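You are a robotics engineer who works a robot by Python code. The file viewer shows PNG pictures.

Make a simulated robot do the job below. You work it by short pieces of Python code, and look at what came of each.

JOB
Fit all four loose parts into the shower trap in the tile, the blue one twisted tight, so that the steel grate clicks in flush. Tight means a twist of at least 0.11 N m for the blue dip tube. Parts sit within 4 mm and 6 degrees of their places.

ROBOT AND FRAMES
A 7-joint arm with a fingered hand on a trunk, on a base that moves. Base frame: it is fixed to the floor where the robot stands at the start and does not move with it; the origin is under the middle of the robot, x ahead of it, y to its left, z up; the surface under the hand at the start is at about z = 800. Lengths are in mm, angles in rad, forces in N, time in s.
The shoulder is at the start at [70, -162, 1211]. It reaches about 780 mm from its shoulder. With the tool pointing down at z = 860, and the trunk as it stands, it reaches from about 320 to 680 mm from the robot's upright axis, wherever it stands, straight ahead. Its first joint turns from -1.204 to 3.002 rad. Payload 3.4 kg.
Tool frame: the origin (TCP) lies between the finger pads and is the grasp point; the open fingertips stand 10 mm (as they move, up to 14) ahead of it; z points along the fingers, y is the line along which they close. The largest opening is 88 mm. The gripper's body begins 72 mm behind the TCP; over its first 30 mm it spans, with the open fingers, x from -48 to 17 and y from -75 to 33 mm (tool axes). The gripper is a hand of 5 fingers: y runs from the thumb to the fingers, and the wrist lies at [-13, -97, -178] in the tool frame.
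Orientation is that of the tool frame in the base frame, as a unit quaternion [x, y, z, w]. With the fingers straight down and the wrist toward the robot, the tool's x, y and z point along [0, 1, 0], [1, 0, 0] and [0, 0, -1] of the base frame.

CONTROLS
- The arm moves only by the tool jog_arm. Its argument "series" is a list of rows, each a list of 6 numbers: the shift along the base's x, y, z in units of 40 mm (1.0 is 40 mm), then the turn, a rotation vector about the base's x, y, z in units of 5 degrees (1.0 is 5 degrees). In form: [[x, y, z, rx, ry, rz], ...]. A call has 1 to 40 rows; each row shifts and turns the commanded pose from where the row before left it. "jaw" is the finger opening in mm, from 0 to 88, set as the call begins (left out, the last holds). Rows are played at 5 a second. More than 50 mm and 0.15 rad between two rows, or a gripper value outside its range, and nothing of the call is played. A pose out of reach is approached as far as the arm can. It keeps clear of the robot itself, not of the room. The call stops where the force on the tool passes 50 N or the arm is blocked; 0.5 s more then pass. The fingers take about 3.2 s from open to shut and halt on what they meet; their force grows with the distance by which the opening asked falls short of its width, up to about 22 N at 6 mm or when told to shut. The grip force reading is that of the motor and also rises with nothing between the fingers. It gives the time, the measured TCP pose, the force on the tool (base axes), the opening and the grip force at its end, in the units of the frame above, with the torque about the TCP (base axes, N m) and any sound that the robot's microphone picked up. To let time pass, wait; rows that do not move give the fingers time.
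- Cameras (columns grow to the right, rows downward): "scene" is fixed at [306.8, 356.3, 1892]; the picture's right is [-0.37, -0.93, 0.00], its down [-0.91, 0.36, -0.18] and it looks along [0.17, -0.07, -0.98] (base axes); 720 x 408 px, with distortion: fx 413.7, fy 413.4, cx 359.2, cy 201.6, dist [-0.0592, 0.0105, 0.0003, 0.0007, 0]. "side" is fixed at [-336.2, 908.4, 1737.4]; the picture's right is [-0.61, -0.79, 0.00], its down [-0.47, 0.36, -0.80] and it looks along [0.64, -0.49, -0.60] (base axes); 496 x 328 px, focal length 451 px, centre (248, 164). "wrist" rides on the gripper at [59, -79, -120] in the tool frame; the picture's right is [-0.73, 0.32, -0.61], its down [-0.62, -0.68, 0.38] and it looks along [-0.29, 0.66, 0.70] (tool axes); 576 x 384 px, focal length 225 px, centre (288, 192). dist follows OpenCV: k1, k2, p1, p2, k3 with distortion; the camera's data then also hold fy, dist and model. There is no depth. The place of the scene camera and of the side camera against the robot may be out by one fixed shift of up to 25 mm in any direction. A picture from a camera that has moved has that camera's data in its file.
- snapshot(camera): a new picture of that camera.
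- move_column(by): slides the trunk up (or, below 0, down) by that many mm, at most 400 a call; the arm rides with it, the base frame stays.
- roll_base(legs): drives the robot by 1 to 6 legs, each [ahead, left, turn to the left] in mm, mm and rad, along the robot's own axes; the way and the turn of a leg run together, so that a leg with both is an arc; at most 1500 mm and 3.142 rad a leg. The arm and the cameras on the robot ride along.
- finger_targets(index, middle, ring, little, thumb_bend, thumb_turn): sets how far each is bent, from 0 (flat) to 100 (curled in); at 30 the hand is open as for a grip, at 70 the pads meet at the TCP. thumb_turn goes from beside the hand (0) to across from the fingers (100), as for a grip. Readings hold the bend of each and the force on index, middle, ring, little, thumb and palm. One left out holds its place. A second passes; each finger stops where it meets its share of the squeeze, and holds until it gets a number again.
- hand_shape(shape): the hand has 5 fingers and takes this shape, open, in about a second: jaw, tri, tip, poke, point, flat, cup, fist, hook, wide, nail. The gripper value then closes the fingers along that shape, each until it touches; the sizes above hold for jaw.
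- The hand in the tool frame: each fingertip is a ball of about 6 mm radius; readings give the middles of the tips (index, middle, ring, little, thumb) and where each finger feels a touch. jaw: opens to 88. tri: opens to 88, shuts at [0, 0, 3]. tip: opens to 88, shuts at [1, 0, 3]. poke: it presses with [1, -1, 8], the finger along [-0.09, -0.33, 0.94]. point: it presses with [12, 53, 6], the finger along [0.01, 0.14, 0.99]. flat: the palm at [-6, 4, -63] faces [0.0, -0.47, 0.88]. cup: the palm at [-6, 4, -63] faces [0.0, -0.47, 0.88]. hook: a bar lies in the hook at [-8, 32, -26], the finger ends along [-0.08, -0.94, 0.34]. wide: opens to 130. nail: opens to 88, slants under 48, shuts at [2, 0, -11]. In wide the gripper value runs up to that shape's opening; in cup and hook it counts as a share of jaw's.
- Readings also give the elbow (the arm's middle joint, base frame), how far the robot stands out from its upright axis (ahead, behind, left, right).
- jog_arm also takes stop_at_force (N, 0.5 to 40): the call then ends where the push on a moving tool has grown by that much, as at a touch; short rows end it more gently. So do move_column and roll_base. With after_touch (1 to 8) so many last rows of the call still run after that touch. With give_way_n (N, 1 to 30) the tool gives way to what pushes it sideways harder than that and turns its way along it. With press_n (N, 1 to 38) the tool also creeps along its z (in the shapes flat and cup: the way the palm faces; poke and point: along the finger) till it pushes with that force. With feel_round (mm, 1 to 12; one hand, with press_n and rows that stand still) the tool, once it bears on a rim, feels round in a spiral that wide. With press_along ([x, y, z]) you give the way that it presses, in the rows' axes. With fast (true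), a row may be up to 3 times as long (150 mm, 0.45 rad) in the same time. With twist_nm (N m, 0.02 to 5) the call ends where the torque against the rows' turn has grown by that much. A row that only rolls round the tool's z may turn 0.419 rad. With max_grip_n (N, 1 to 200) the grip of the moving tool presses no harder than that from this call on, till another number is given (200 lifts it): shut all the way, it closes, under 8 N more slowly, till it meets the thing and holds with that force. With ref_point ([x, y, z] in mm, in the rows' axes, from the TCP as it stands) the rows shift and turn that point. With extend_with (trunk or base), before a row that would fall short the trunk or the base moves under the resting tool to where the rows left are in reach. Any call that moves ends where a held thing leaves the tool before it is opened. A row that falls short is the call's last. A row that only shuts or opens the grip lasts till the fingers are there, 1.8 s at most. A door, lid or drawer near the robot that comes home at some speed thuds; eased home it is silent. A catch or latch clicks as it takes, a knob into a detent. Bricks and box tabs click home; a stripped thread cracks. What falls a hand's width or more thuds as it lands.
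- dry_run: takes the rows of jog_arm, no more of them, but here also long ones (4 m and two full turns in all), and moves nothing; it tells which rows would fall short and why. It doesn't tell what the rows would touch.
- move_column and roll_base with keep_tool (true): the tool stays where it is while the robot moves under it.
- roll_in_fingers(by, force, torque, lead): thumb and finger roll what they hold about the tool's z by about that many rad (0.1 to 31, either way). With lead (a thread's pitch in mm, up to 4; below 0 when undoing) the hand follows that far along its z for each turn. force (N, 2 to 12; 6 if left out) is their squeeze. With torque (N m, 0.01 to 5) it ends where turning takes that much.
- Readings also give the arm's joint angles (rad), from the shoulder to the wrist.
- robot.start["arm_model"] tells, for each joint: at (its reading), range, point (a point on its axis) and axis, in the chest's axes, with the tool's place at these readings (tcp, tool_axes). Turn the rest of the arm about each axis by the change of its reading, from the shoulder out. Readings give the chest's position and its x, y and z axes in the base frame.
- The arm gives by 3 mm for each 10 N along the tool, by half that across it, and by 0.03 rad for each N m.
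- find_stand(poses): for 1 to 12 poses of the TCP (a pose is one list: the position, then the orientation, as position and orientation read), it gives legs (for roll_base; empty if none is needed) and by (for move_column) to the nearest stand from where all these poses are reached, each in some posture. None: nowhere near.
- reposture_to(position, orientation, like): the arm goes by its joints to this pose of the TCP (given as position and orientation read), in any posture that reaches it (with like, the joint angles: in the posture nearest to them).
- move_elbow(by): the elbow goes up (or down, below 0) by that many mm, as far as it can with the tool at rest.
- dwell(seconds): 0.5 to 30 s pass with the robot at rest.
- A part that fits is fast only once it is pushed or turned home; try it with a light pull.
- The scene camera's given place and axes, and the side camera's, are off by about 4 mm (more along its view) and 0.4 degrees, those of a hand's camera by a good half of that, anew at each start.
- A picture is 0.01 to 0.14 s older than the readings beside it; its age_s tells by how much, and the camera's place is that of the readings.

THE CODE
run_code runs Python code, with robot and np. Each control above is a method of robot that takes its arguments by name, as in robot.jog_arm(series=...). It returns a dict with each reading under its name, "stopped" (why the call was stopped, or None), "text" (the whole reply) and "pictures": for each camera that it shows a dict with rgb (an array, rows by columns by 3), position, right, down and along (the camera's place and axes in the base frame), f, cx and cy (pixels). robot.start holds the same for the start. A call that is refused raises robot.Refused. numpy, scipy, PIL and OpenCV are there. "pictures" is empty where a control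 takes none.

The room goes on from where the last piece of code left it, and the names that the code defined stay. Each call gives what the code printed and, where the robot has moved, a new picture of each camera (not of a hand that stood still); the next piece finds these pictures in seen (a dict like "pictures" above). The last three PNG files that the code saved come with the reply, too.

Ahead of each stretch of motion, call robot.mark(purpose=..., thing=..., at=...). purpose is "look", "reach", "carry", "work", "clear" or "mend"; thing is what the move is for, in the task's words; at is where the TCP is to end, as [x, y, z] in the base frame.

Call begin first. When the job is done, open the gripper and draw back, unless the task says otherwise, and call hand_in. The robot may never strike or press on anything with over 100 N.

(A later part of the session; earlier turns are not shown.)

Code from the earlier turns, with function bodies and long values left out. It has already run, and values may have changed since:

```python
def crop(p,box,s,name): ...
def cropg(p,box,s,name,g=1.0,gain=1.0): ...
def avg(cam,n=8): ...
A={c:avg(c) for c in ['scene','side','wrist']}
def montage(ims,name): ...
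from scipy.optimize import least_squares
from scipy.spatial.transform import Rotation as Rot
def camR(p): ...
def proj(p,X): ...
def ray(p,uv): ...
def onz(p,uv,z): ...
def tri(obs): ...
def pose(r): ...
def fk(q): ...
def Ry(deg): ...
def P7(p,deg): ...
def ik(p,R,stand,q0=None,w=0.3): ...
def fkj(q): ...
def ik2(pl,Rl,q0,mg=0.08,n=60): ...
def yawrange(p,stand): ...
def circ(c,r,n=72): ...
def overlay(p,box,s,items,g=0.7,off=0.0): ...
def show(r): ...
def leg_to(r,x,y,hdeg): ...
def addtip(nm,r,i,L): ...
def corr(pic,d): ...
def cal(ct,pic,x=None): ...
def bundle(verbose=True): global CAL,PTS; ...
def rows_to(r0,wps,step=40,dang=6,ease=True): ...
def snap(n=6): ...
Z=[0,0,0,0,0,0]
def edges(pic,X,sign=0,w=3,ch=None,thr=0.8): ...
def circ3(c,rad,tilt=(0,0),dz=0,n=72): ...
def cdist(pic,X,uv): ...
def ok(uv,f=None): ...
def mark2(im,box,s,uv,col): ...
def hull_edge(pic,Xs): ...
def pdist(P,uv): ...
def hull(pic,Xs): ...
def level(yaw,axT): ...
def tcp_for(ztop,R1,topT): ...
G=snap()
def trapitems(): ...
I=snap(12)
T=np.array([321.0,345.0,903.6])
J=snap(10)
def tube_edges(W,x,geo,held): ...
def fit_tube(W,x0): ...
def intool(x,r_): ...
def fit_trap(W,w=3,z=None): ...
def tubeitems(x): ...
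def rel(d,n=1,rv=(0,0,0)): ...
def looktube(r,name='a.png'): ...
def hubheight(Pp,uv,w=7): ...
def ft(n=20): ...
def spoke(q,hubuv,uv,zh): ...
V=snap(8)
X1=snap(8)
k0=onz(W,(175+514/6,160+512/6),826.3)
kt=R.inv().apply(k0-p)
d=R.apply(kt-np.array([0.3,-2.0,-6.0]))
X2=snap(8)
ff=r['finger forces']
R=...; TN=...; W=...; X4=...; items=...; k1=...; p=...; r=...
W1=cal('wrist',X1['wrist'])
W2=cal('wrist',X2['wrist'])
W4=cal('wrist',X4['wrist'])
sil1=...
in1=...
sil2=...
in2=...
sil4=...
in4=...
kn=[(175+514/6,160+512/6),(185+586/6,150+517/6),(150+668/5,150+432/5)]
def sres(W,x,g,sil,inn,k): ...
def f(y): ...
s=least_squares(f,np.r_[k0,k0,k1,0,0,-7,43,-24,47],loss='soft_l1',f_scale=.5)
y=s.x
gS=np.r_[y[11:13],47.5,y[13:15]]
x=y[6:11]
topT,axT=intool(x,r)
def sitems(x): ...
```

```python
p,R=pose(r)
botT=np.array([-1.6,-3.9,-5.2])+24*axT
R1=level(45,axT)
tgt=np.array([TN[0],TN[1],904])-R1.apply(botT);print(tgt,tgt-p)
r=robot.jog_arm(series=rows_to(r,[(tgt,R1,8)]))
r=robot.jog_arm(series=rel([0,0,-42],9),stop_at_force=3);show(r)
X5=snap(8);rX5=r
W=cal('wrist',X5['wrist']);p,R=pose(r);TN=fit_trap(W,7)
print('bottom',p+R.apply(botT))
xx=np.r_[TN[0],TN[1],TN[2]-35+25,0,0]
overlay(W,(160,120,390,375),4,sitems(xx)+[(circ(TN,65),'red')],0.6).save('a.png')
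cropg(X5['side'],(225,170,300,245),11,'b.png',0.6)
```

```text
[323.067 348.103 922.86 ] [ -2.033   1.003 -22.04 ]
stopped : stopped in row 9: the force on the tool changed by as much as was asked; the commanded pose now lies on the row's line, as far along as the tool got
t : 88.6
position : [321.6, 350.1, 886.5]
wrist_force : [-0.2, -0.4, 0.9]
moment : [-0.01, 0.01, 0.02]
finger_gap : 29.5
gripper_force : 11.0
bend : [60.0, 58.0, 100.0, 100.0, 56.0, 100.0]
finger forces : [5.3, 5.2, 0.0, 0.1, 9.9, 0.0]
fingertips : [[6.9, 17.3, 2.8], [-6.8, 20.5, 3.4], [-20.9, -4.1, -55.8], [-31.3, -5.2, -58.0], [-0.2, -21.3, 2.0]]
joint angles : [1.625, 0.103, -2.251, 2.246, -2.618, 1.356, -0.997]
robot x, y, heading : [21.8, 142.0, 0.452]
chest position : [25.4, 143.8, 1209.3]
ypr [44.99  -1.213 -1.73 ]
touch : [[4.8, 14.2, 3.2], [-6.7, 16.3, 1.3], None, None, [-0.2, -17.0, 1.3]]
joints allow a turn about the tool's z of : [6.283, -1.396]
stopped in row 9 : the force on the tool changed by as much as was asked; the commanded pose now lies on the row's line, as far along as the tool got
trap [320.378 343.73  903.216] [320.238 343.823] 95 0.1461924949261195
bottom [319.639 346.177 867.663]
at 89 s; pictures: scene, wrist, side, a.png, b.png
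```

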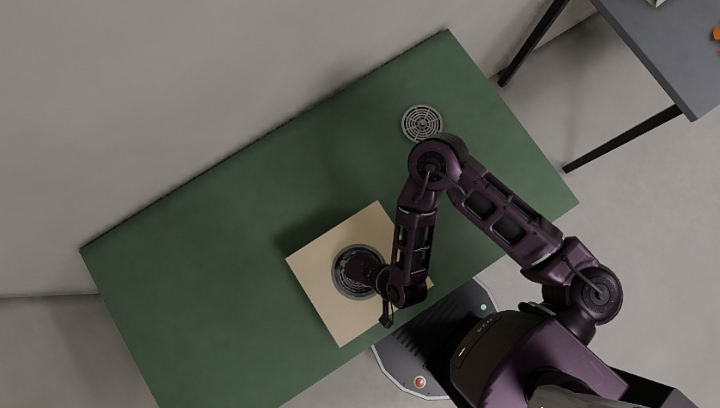

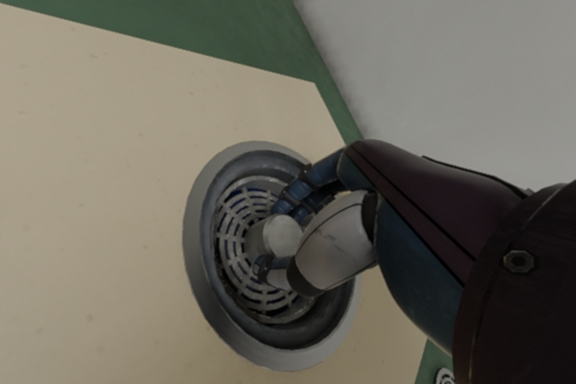

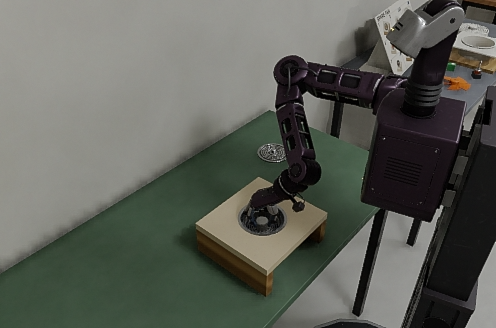

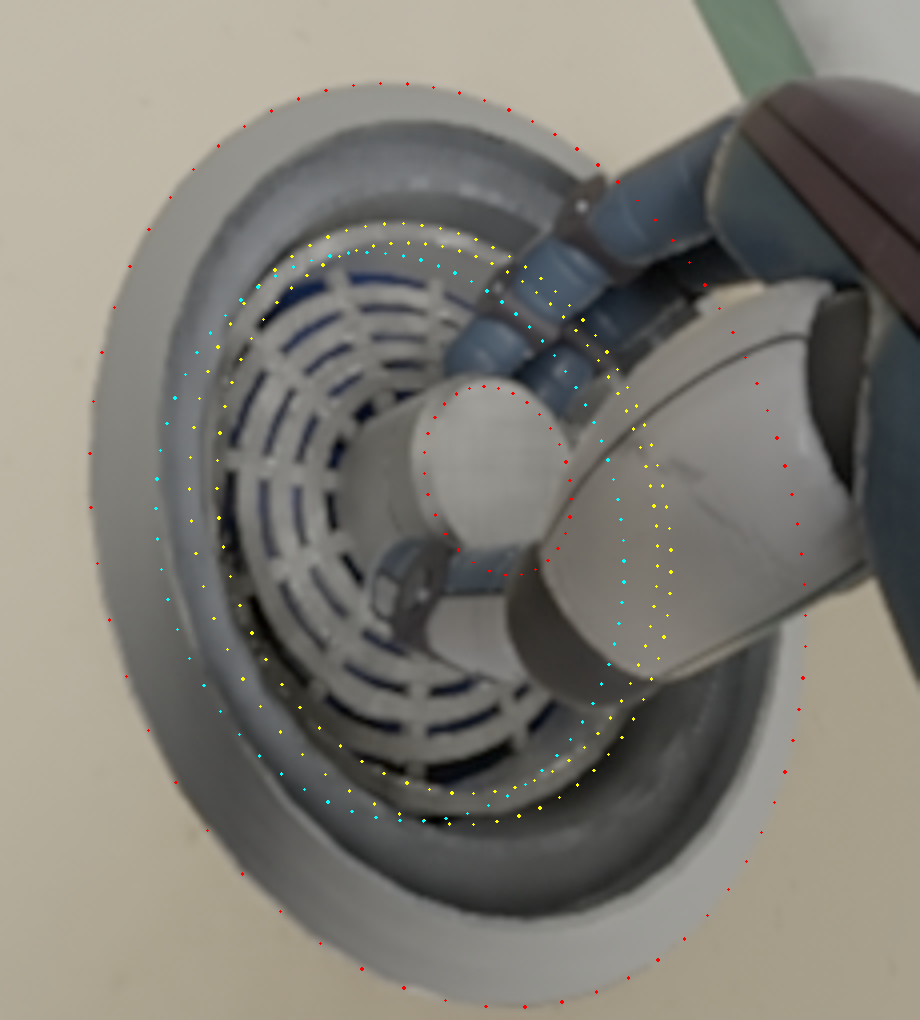

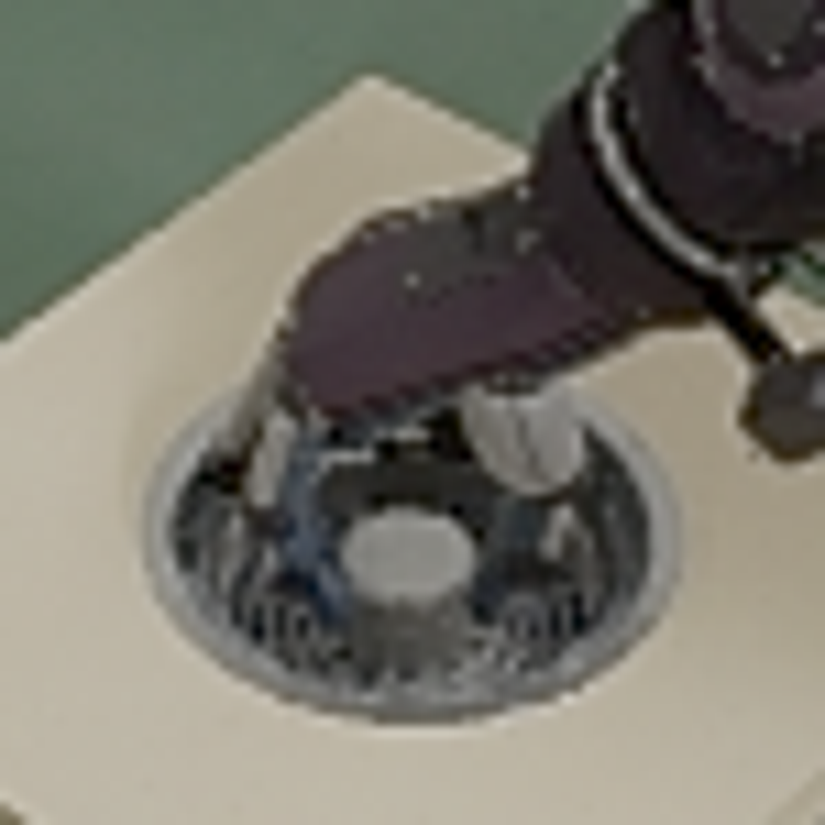

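```python
robot.mark(purpose='clear',thing='hair sieve',at=[345,322,950])
r=robot.jog_arm(series=[Z],jaw=46)
p,R=pose(r)
r=robot.jog_arm(series=rows_to(r,[(p+[0,-1,14],R,14),(p+[0,-1,36],R,22),([345,322,950],Ry(38),22)]));show(r)
Y=snap(8);rY=r
W=cal('wrist',Y['wrist']);TN=fit_trap(W,5);xx=np.r_[TN[0],TN[1],TN[2]-35+25,0,0]
overlay(W,(90,120,300,330),5,sitems(xx)+[(circ(TN,65),'red')],0.6).save('a.png')
gr=PTS['grate'].copy();print(gr)
def gcrop(ct,pic,s=20,h=14):
    Wp=cal(ct,pic);u,v=proj(Wp,gr)[0];u=int(u);v=int(v);print(u-h,v-h)
    return cropg(Wp,(u-h,v-h,u+h,v+h),s,None,0.7)
montage([gcrop('wrist',A['wrist'],16),gcrop('wrist',V['wrist'],16),gcrop('wrist',I['wrist'],16)],'b.png')
montage([gcrop('scene',Y['scene'],12,24),gcrop('side',J['side'],12,24),gcrop('wrist',G['wrist'],16)],'c.png')
```

```text
stopped : None
t : 92.5
position : [343.4, 321.4, 951.8]
wrist_force : [0.9, -0.7, -0.4]
moment : [-0.03, 0.02, 0.01]
finger_gap : 45.9
gripper_force : 0.0
bend : [49.0, 50.0, 95.0, 96.0, 50.0, 100.0]
finger forces : [0.1, 0.1, 0.0, 0.0, 0.0, 0.0]
fingertips : [[7.5, 29.3, 3.2], [-7.1, 28.4, 3.3], [-21.0, -6.3, -47.1], [-29.8, -6.2, -51.5], [-0.1, -30.3, 2.7]]
joint angles : [1.847, 0.223, -2.199, 2.393, -2.429, 1.316, -0.944]
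robot x, y, heading : [21.8, 142.0, 0.452]
chest position : [25.3, 143.6, 1209.8]
ypr [38.305 -0.356 -0.209]
joints allow a turn about the tool's z of : [6.283, -1.222]
trap [320.796 345.785 904.253] [320.811 345.857] 113 0.09545409376418919
[633.233  40.061 807.356]
55 176
343 296
371 315
398 100
249 128
403 351
at 92 s; pictures: scene, wrist, side, a.png, b.png, c.png
```

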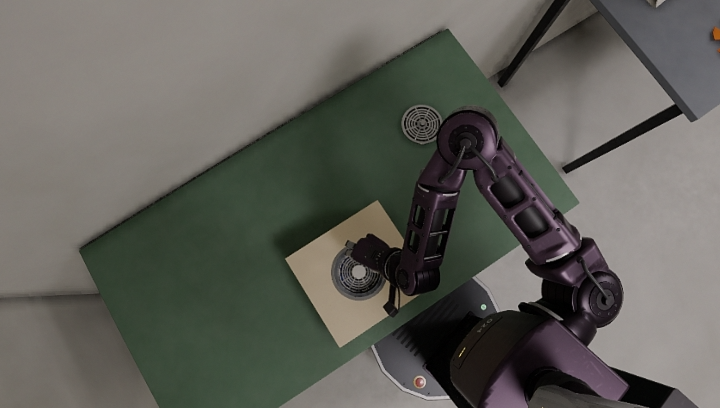

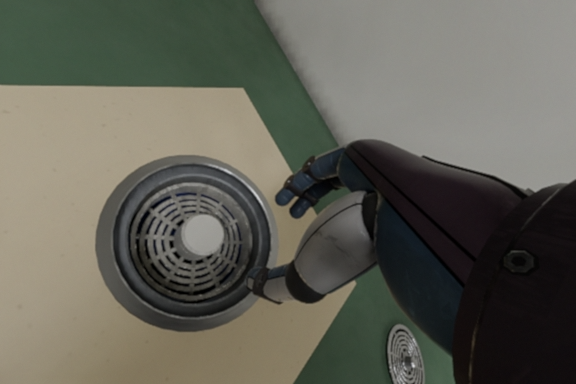

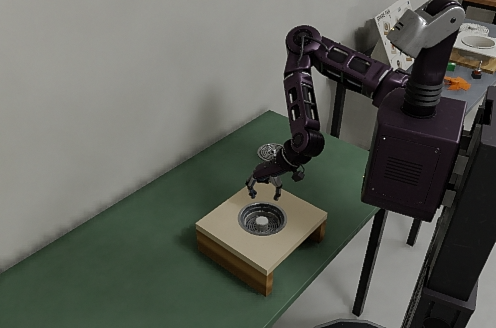

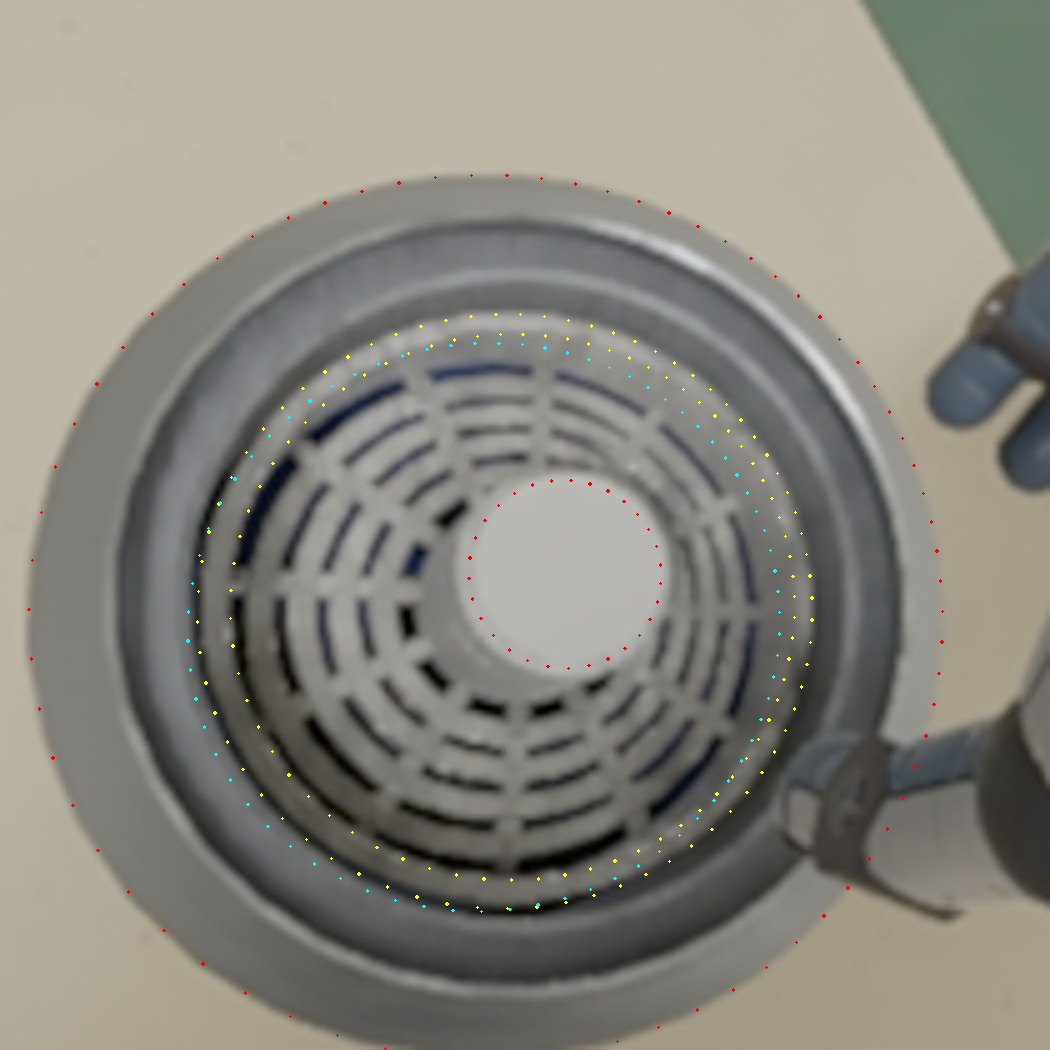

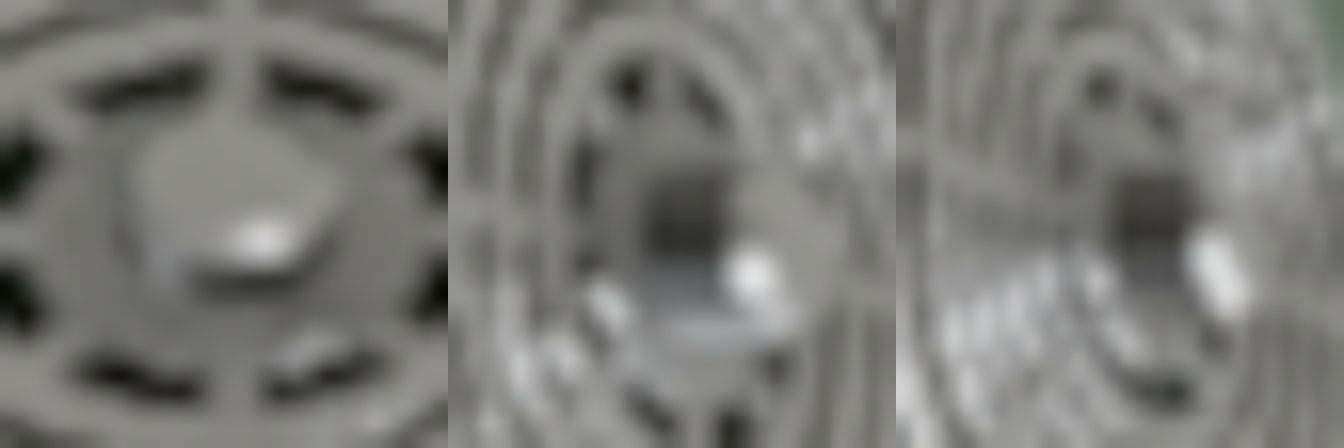

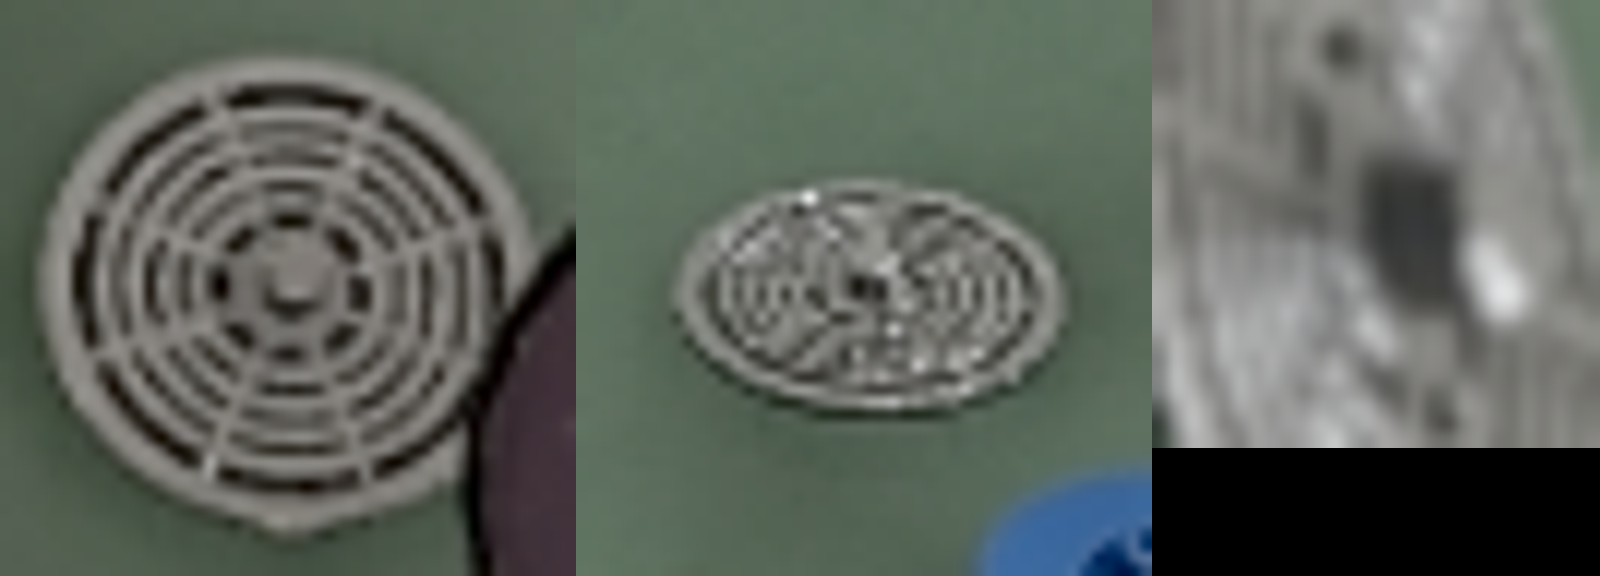

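```python
robot.mark(purpose='reach',thing='steel grate',at=[float(gr[0]),float(gr[1]),816])
rows=rows_to(r,[(gr+[-110,105,130],Ry(25),38),(gr+[-20,18,62],Ry(19),30),(gr+[0,0,30],Ry(18),15)])
chk=rows+rel([0,0,-22])+rel([-40,40,100],2)+rel([-270,265,30],5,(0,0,25))+rel([0,0,-35])
t=robot.dry_run(series=chk)['text'].split('\n')[0];print(t)
if t.startswith('every'):
    r=robot.jog_arm(series=rows,jaw=34);show(r)
    G1=snap(8);rG1=r
    W=cal('wrist',G1['wrist']);p,R=pose(r);tp=p+R.apply(r['fingertips'])
    items=[(circ(gr,56),'yellow'),(circ(gr,7.5,20),'cyan'),(circ(gr+[0,0,11],7.5,20),'red'),(tp,'red')]
    overlay(W,(165,160,335,340),6,items,0.7).save('a.png')
```

```text
every row is in reach
stopped : None
t : 96.0
position : [632.1, 40.9, 836.4]
wrist_force : [0.4, 0.3, 0.1]
moment : [0.03, -0.01, -0.02]
finger_gap : 33.3
gripper_force : 0.1
bend : [55.0, 55.0, 95.0, 96.0, 55.0, 100.0]
finger forces : [0.0, 0.1, 0.0, 0.0, 0.1, 0.1]
fingertips : [[7.6, 23.3, 3.3], [-7.1, 23.2, 2.9], [-21.2, -6.8, -46.3], [-31.9, -7.4, -52.2], [-0.2, -22.9, 3.3]]
joint angles : [1.463, 1.152, -2.143, 1.625, -2.501, 0.524, -1.831]
robot x, y, heading : [21.8, 142.0, 0.452]
chest position : [22.7, 140.9, 1208.7]
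ypr [18.139  0.093 -0.067]
joints allow a turn about the tool's z of : [2.094, -0.349]
at 96 s; pictures: scene, wrist, side, a.png
```

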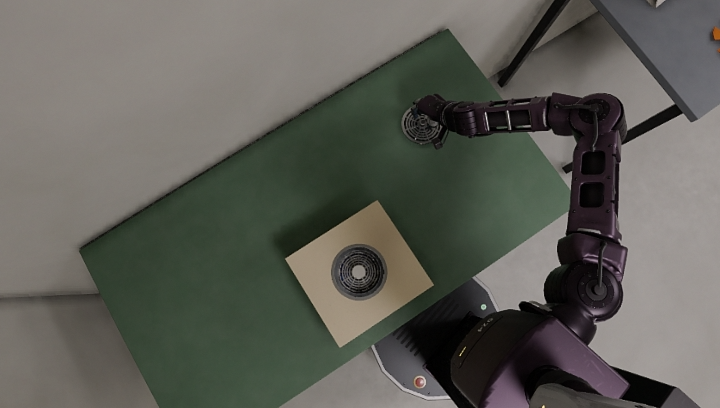

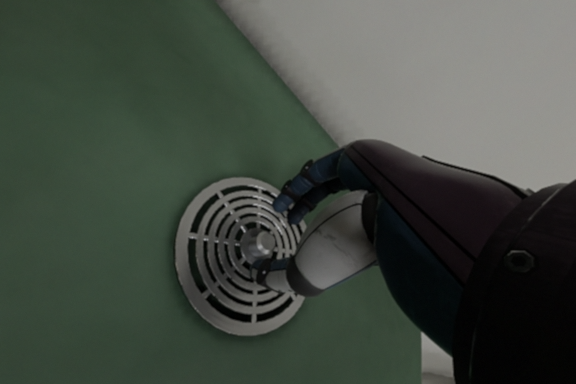

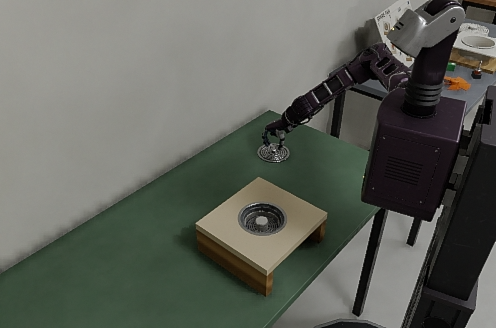

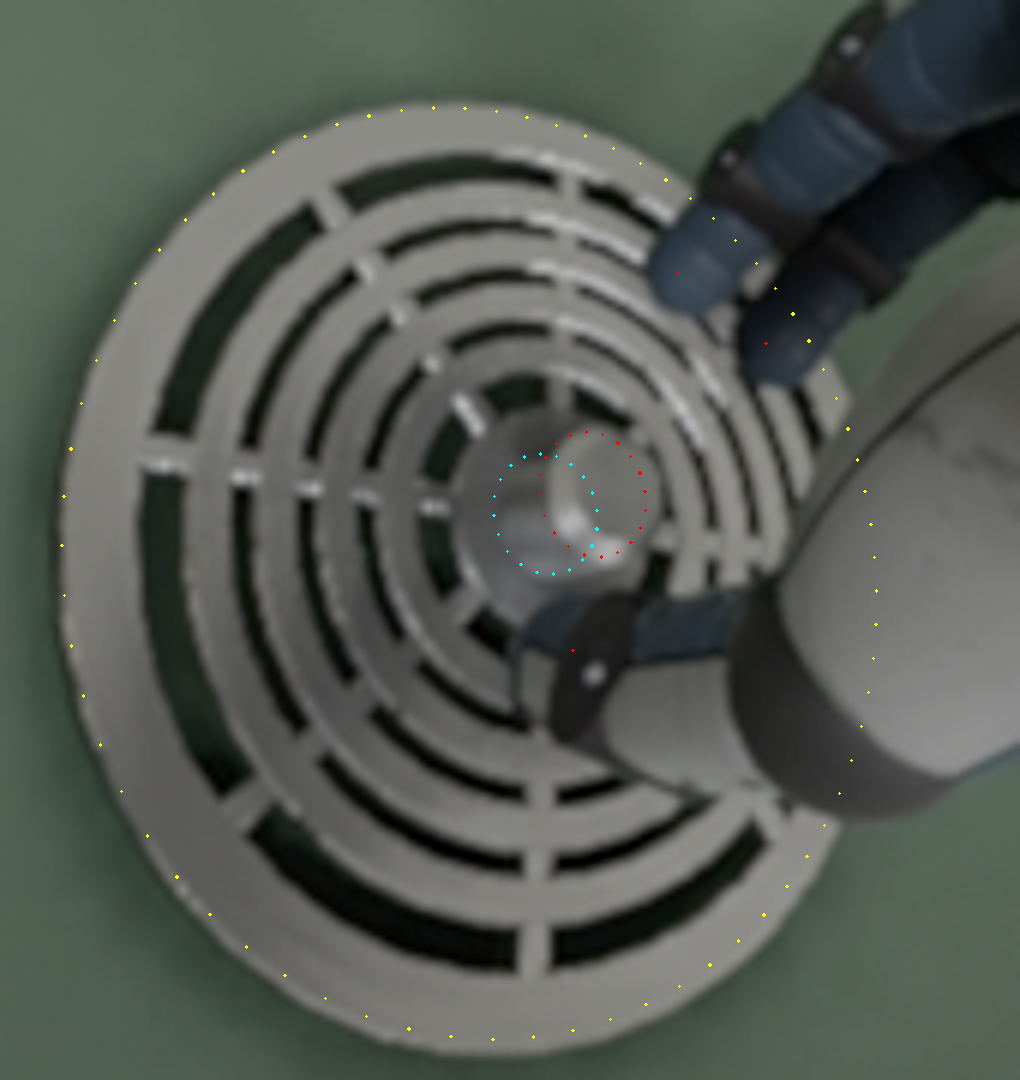

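```python
def grate_edges(W,x,rad=57,w=4):
    return ok(edges(W,circ3(x[:3],rad,x[3:],0,120),-1,w,ch=[1,0,0],thr=3),lambda u,v:((u<275)&(v<200))|(u<240)|((v>305)&(u<298)))
e=grate_edges(W,np.r_[gr,0,0])
for z in (806,807.5,809):
    s=least_squares(lambda x:cdist(W,circ([x[0],x[1],z],x[2],180),e),[gr[0],gr[1],57],loss='cauchy',f_scale=.3);print(z,s.x,np.median(abs(s.fun)))
    if z==807.5:g0=np.r_[s.x[:2],z];RG=s.x[2]
kk=least_squares(lambda z:proj(W,[g0[0],g0[1],z[0]])[0]-(165+606/6,160+495/6),[819.]);print(kk.x,kk.fun)
gt=R.inv().apply(g0-p);print(gt)
d=R.apply(gt-np.array([0.0,-2.2,10.0]));print(d)
r=robot.jog_arm(series=rel([d[0],d[1],-9],2)+rel([0,0,d[2]+9],3),stop_at_force=2.5);show(r)
G2=snap(8);rG2=r
W=cal('wrist',G2['wrist']);p,R=pose(r);g1=p+R.apply([0,-2.2,10])
e=grate_edges(W,np.r_[g1,0,0]);s=least_squares(lambda x:cdist(W,circ(x,RG,180),e),g1,loss='cauchy',f_scale=.3);g1=s.x;print(g1,R.inv().apply(g1-p))
items=[(circ(g1,RG),'yellow'),(circ(g1,8,20),'cyan'),(circ(g1+[0,0,12],8,20),'red')]
overlay(W,(175,150,345,340),5,items,0.7).save('a.png')
```

```text
806 [634.668  38.708  57.804] 0.1577519875212629
807.5 [633.744  39.034  57.223] 0.15775220649456123
809 [632.82   39.36   56.641] 0.15775212411623774
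[819.383] [0.039 0.095]
[-2.251  1.028 28.901]
[  3.746  -1.165 -18.904]
stopped : None
t : 97.4
position : [637.7, 38.6, 815.7]
wrist_force : [0.5, -0.6, 1.3]
moment : [-0.02, 0.04, 0.03]
finger_gap : 33.3
gripper_force : 0.0
bend : [55.0, 55.0, 95.0, 96.0, 55.0, 100.0]
finger forces : [0.0, 0.1, 0.0, 0.0, 1.0, 0.0]
fingertips : [[7.6, 23.3, 3.3], [-7.1, 23.2, 2.9], [-21.2, -6.8, -46.3], [-31.9, -7.4, -52.2], [-0.2, -22.9, 3.3]]
joint angles : [1.391, 1.115, -2.119, 1.553, -2.548, 0.48, -1.785]
robot x, y, heading : [21.8, 142.0, 0.452]
chest position : [22.8, 141.0, 1208.7]
ypr [18.071  0.118 -0.227]
touch : [None, None, None, None, [3.4, -27.4, 9.2]]
joints allow a turn about the tool's z of : [2.269, -0.349]
[633.292  37.9   806.777] [ 0.737 -4.389  8.929]
at 97 s; pictures: scene, wrist, side, a.png
```

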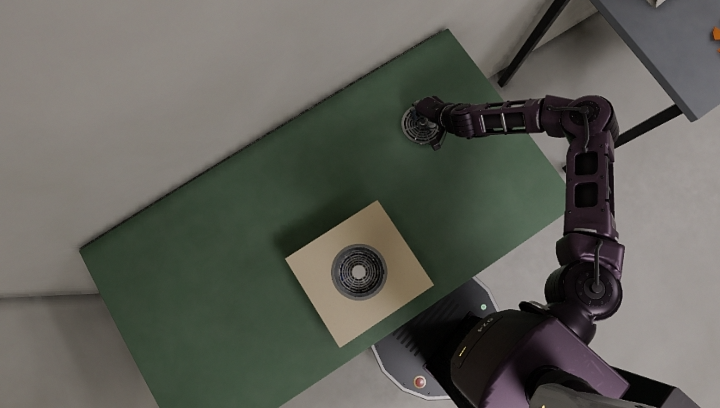

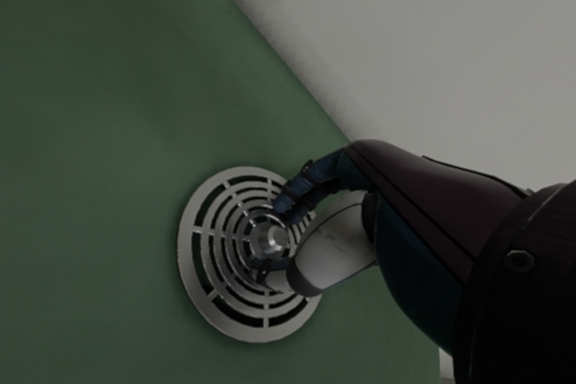

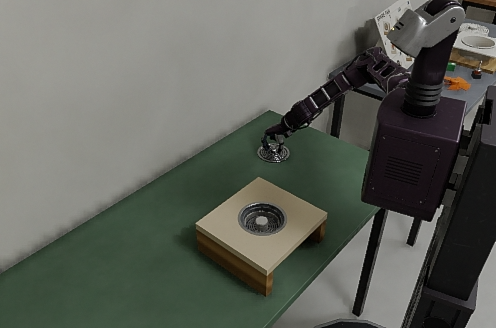

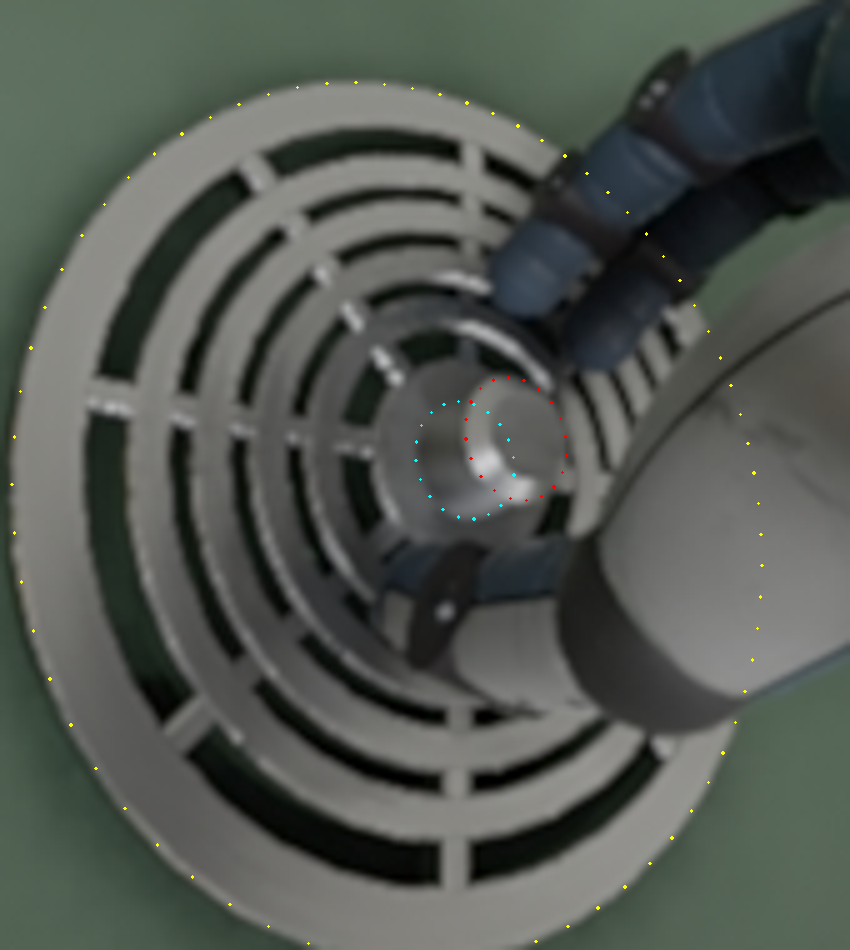

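```python
r=robot.jog_arm(series=rel([-2.3,0,1.3])+[Z]*6,jaw=0,max_grip_n=16);show(r)
def fit_grate(Gx,r,x0=None):
    W=cal('wrist',Gx['wrist']);p,R=pose(r)
    x=np.r_[p+R.apply([0,-2.5,10]),0,0] if x0 is None else x0
    for it in range(3):
        e=grate_edges(W,x,RG,4 if it==0 else 2)
        s=least_squares(lambda x:cdist(W,circ3(x[:3],RG,x[3:],0,180),e),x,loss='cauchy',f_scale=.4,x_scale=[1,1,1,.02,.02]);x=s.x
    print(x,len(e),np.median(abs(s.fun)),*intool(x,r));return x
def gitems(x):return [(circ3(x[:3],RG,x[3:],0),'yellow'),(circ3(x[:3],8,x[3:],12,20),'red')]
G3=snap(8);rG3=r;x=fit_grate(G3,r)
overlay(cal('wrist',G3['wrist']),(170,150,345,350),5,gitems(x),0.7).save('a.png')
```

```text
stopped : None
t : 99.2
position : [634.2, 39.2, 815.9]
wrist_force : [0.4, -1.1, -0.9]
moment : [-0.02, 0.0, -0.01]
finger_gap : 8.3
gripper_force : 11.1
bend : [68.0, 66.0, 97.0, 98.0, 65.0, 100.0]
finger forces : [3.0, 5.0, 0.0, 0.0, 7.1, 0.0]
fingertips : [[7.1, 8.4, 3.4], [-7.2, 10.2, 3.9], [-20.7, -6.6, -49.2], [-30.3, -6.3, -54.3], [0.6, -11.9, 2.1]]
joint angles : [1.391, 1.122, -2.115, 1.571, -2.555, 0.492, -1.78]
robot x, y, heading : [21.8, 142.0, 0.452]
chest position : [22.6, 140.8, 1208.7]
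ypr [18.071  0.118 -0.227]
mean force : [-0.03, 0.24, 0.17]
touch : [[3.6, 6.8, 3.2], [-6.2, 7.2, 4.4], None, None, [-0.1, -8.1, 1.6]]
joints allow a turn about the tool's z of : [2.269, -0.349]
[633.615  38.048 806.279   0.008  -0.008] 69 0.10091503438408383 [-0.876 -0.894  9.627] [0.009 0.012 1.   ]
at 99 s; pictures: scene, wrist, side, a.png
```

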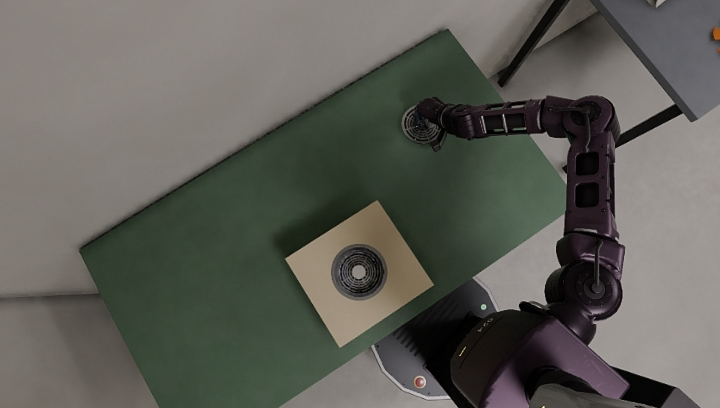

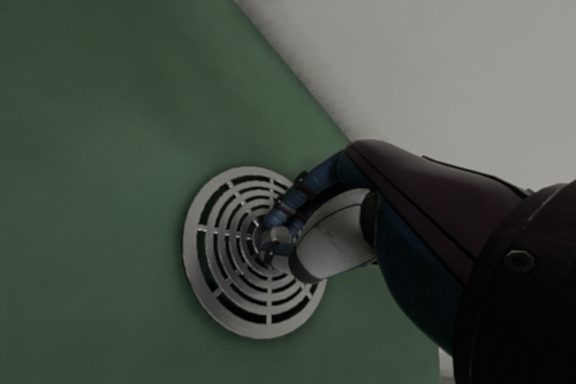

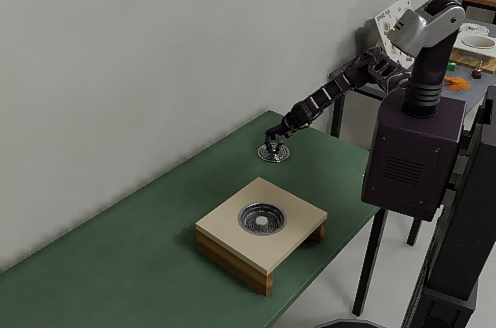

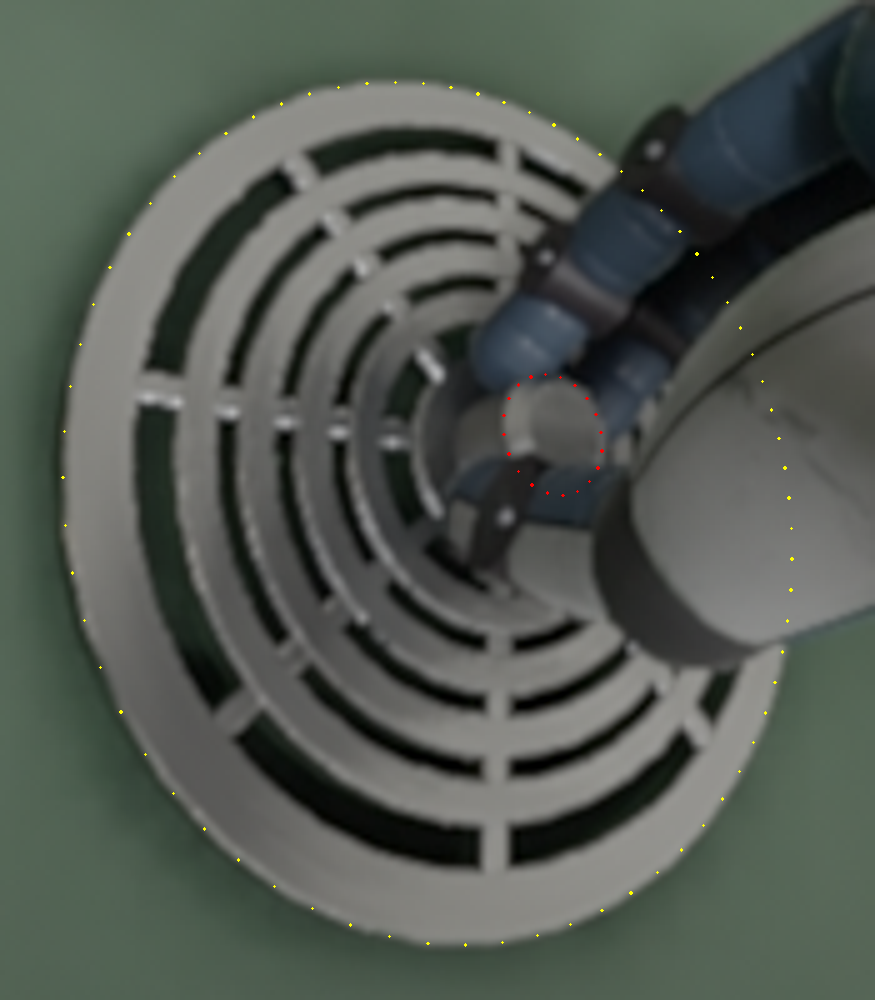

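```python
robot.mark(purpose='carry',thing='steel grate',at=[323,346,914])
r=robot.jog_arm(series=rel([0,0,4])+rel([0,0,16],2));show(r)
G4=snap(3);x=fit_grate(G4,r);gt,ga=intool(x,r)
ff=r['finger forces']
if min(ff[0],ff[1],ff[4])>2 and gt[2]<12.5 and ga[2]>0.985:
    p,R=pose(r)
    rows=rows_to(r,[(p+[-18,18,55],Ry(20),20),(p+[-80,80,112],Ry(26),28),(T+[32,-28,44],Ry(43),33),(T+[2,1,32],Ry(45),14)])
    r=robot.jog_arm(series=rows);show(r)
    G5=snap(8);rG5=r;x=fit_grate(G5,r)
    W=cal('wrist',G5['wrist'])
    overlay(W,(150,150,345,365),5,gitems(x)+[(circ(T,65),'red')],0.7).save('a.png')
    cropg(G5['side'],(225,170,300,245),11,'b.png',0.6)
```

```text
stopped : None
t : 100.4
position : [634.1, 38.4, 836.0]
wrist_force : [-0.7, 0.0, -1.0]
moment : [0.02, -0.02, 0.01]
finger_gap : 9.1
gripper_force : 15.9
bend : [69.0, 67.0, 100.0, 100.0, 65.0, 100.0]
finger forces : [5.0, 8.2, 0.0, 0.0, 12.6, 0.0]
fingertips : [[6.6, 8.0, 2.9], [-7.6, 10.1, 3.1], [-20.8, -4.7, -53.8], [-30.5, -5.1, -59.2], [0.4, -10.8, 2.8]]
joint angles : [1.457, 1.154, -2.133, 1.616, -2.489, 0.522, -1.847]
robot x, y, heading : [21.8, 142.0, 0.452]
chest position : [23.0, 140.9, 1208.7]
ypr [18.071  0.118 -0.227]
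touch : [[3.9, 6.1, 3.5], [-7.3, 7.0, 4.7], None, None, [-0.2, -7.0, 1.6]]
joints allow a turn about the tool's z of : [2.094, -0.349]
[634.184  38.413 827.283   0.035   0.007] 69 0.09653362950523245 [0.021 0.102 8.716] [0.04  0.007 0.999]
stopped : None
t : 105.1
position : [322.6, 347.4, 938.1]
wrist_force : [0.0, -0.3, -1.0]
moment : [-0.01, 0.0, 0.0]
finger_gap : 7.7
gripper_force : 16.1
bend : [69.0, 66.0, 100.0, 100.0, 65.0, 100.0]
finger forces : [6.5, 14.5, 0.0, 0.1, 14.7, 0.0]
fingertips : [[6.6, 8.0, 2.9], [-5.7, 10.6, 2.9], [-21.4, -4.5, -55.1], [-30.5, -5.1, -59.2], [-0.4, -11.6, 2.3]]
joint angles : [1.789, 0.152, -2.178, 2.328, -2.47, 1.279, -1.007]
robot x, y, heading : [21.8, 142.0, 0.452]
chest position : [23.1, 143.2, 1209.6]
ypr [44.716  0.071  0.467]
touch : [[4.9, 5.6, 3.0], [-3.8, 7.7, 4.2], None, None, [-2.0, -6.9, 2.6]]
joints allow a turn about the tool's z of : [6.283, -1.571]
[318.562 345.027 922.847   0.046   0.221] 34 0.3146669528061993 [ 1.03  -4.52  15.268] [ 0.179 -0.122  0.976]
at 105 s; pictures: scene, wrist, side, a.png, b.png
```

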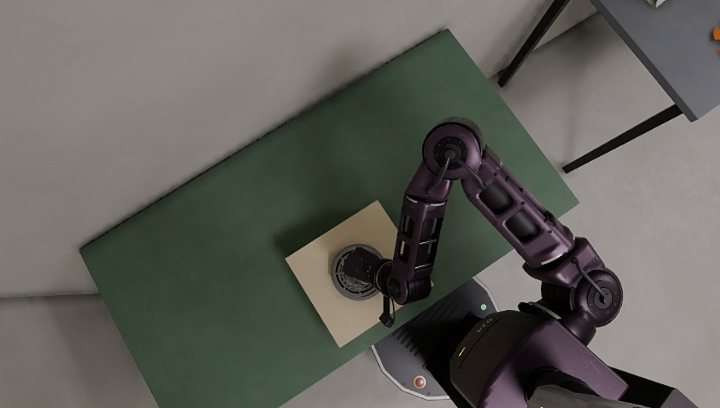

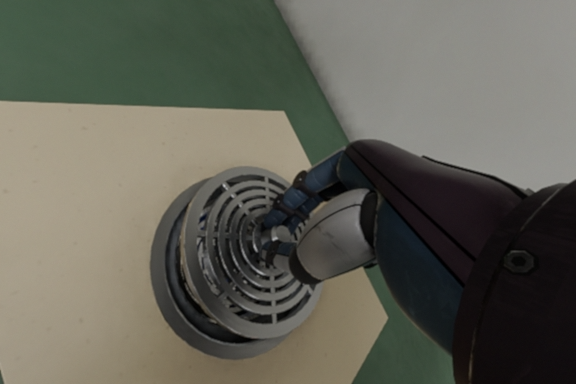

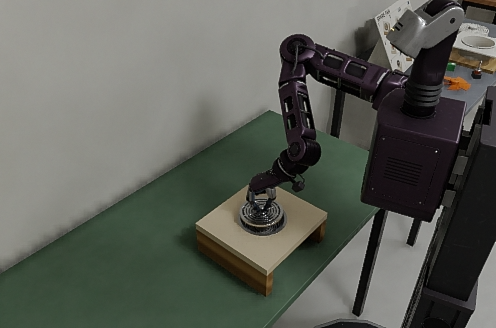

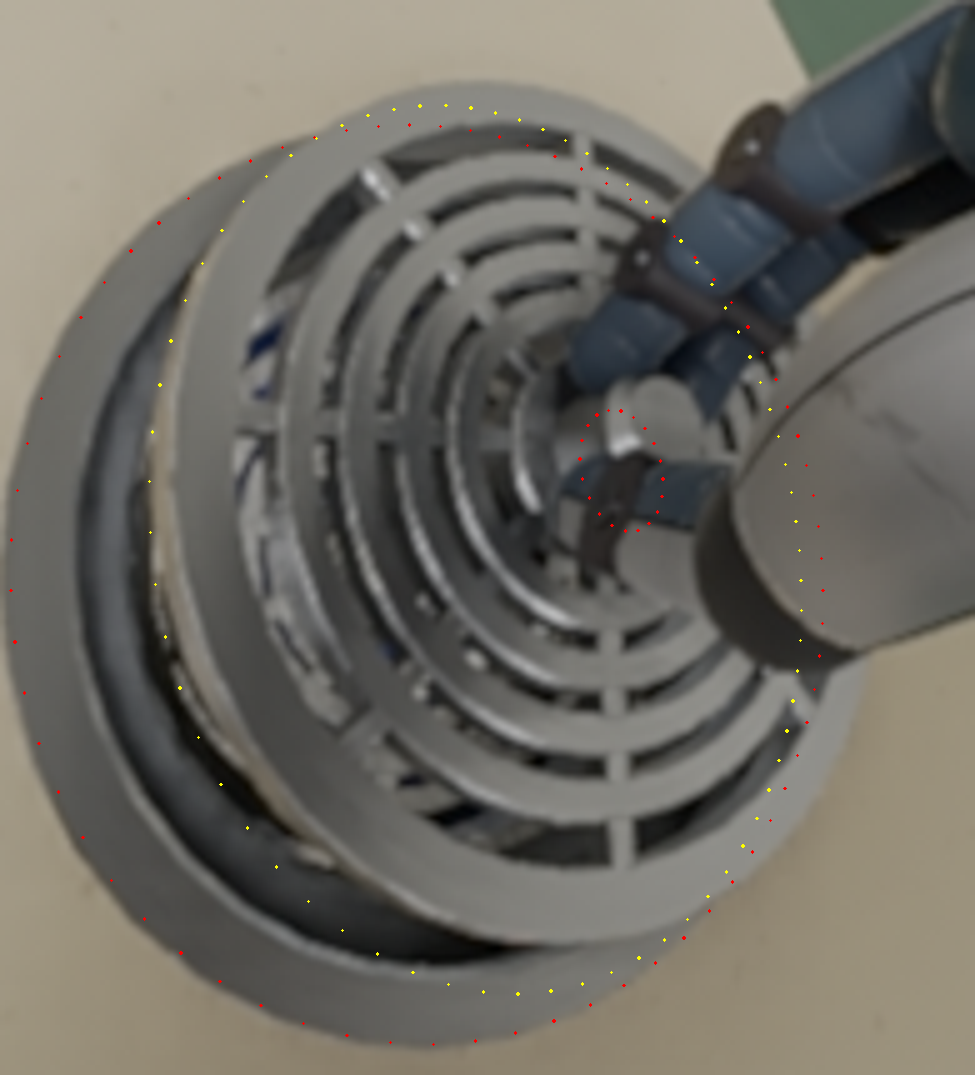

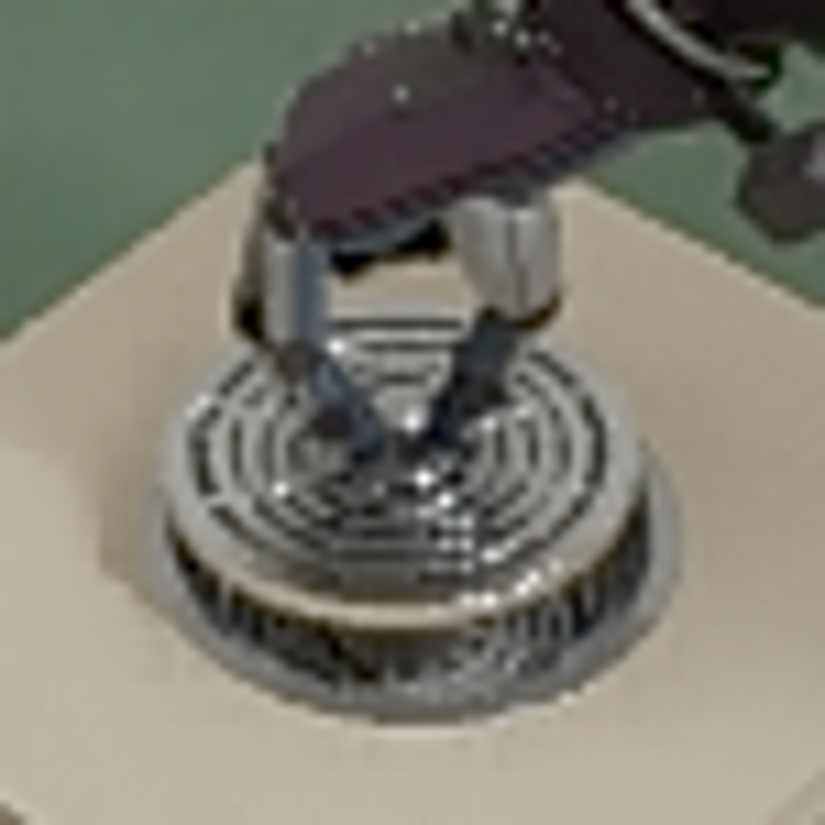

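```python
W3=cal('wrist',G3['wrist']);W=cal('wrist',G5['wrist']);p,R=pose(r)
e=grate_edges(W3,np.array([633.6,38,806.3,0,0]),RG,2);c3=least_squares(lambda x:cdist(W3,circ(x,RG,180),e),[633.6,38,806.3],loss='cauchy',f_scale=.3).x
m3=np.array([(509,155),(297,170),(157,396),(237,714),(495,848),(697,728)])/5+[170,150]
MP=np.array([onz(W3,u,c3[2])-c3 for u in m3]+[[0,0,12]]);print(np.linalg.norm(MP,axis=1))
m5=np.array([(582,150),(374,180),(255,414),(357,728),(622,842),(803,708),(655,434)])/5+[150,150]
e5=np.array([(480,79),(400,91),(340,120),(560,90),(640,124),(690,163),(173,440),(178,360),(205,265),(250,192),(180,550),(210,665),(270,780),(350,870),(440,925),(560,945),(650,933),(800,825),(845,742)])/5+[150,150]
def f(y):
    Rr=Rot.from_rotvec([y[3],y[4],0])*Rot.from_euler('z',y[5])
    return np.r_[(proj(W,y[:3]+Rr.apply(MP))-m5).ravel(),cdist(W,circ3(y[:3],RG,y[3:5],0,180),e5)]
s=least_squares(f,np.r_[p+R.apply([0,0,9]),0,0,np.radians(27)],loss='soft_l1',f_scale=.5,x_scale=[1,1,1,.02,.02,.02]);x=s.x[:5];print(s.x,np.std(s.fun),*intool(x,r))
e=ok(edges(W,circ(T,65,120),1,4,ch=[1,0,-1],thr=2),lambda u,v:(u<205)|((v>345)&(u<275)))
s=least_squares(lambda x:cdist(W,circ(x,65,180),e),T,loss='cauchy',f_scale=.3);TN=s.x;print(TN,len(e),np.median(abs(s.fun)))
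montage([overlay(W,(140,150,345,365),4,gitems(x)+[(circ(TN,65),'red'),(circ(TN,57.5),'orange')],0.7),overlay(cal('side',G5['side']),(230,180,295,245),11,gitems(x)+[(circ(TN,65),'red')],0.7)],'a.png')
```

```text
[48.029 48.086 47.752 47.902 47.629 47.633 12.   ]
[323.067 348.234 928.035  -0.      0.063   0.538] 0.692408177529843 [ 0.182  0.931 10.065] [ 0.036 -0.044  0.998]
[319.984 345.065 903.681] 53 0.11465125213625323
at 105 s; pictures: a.png
```

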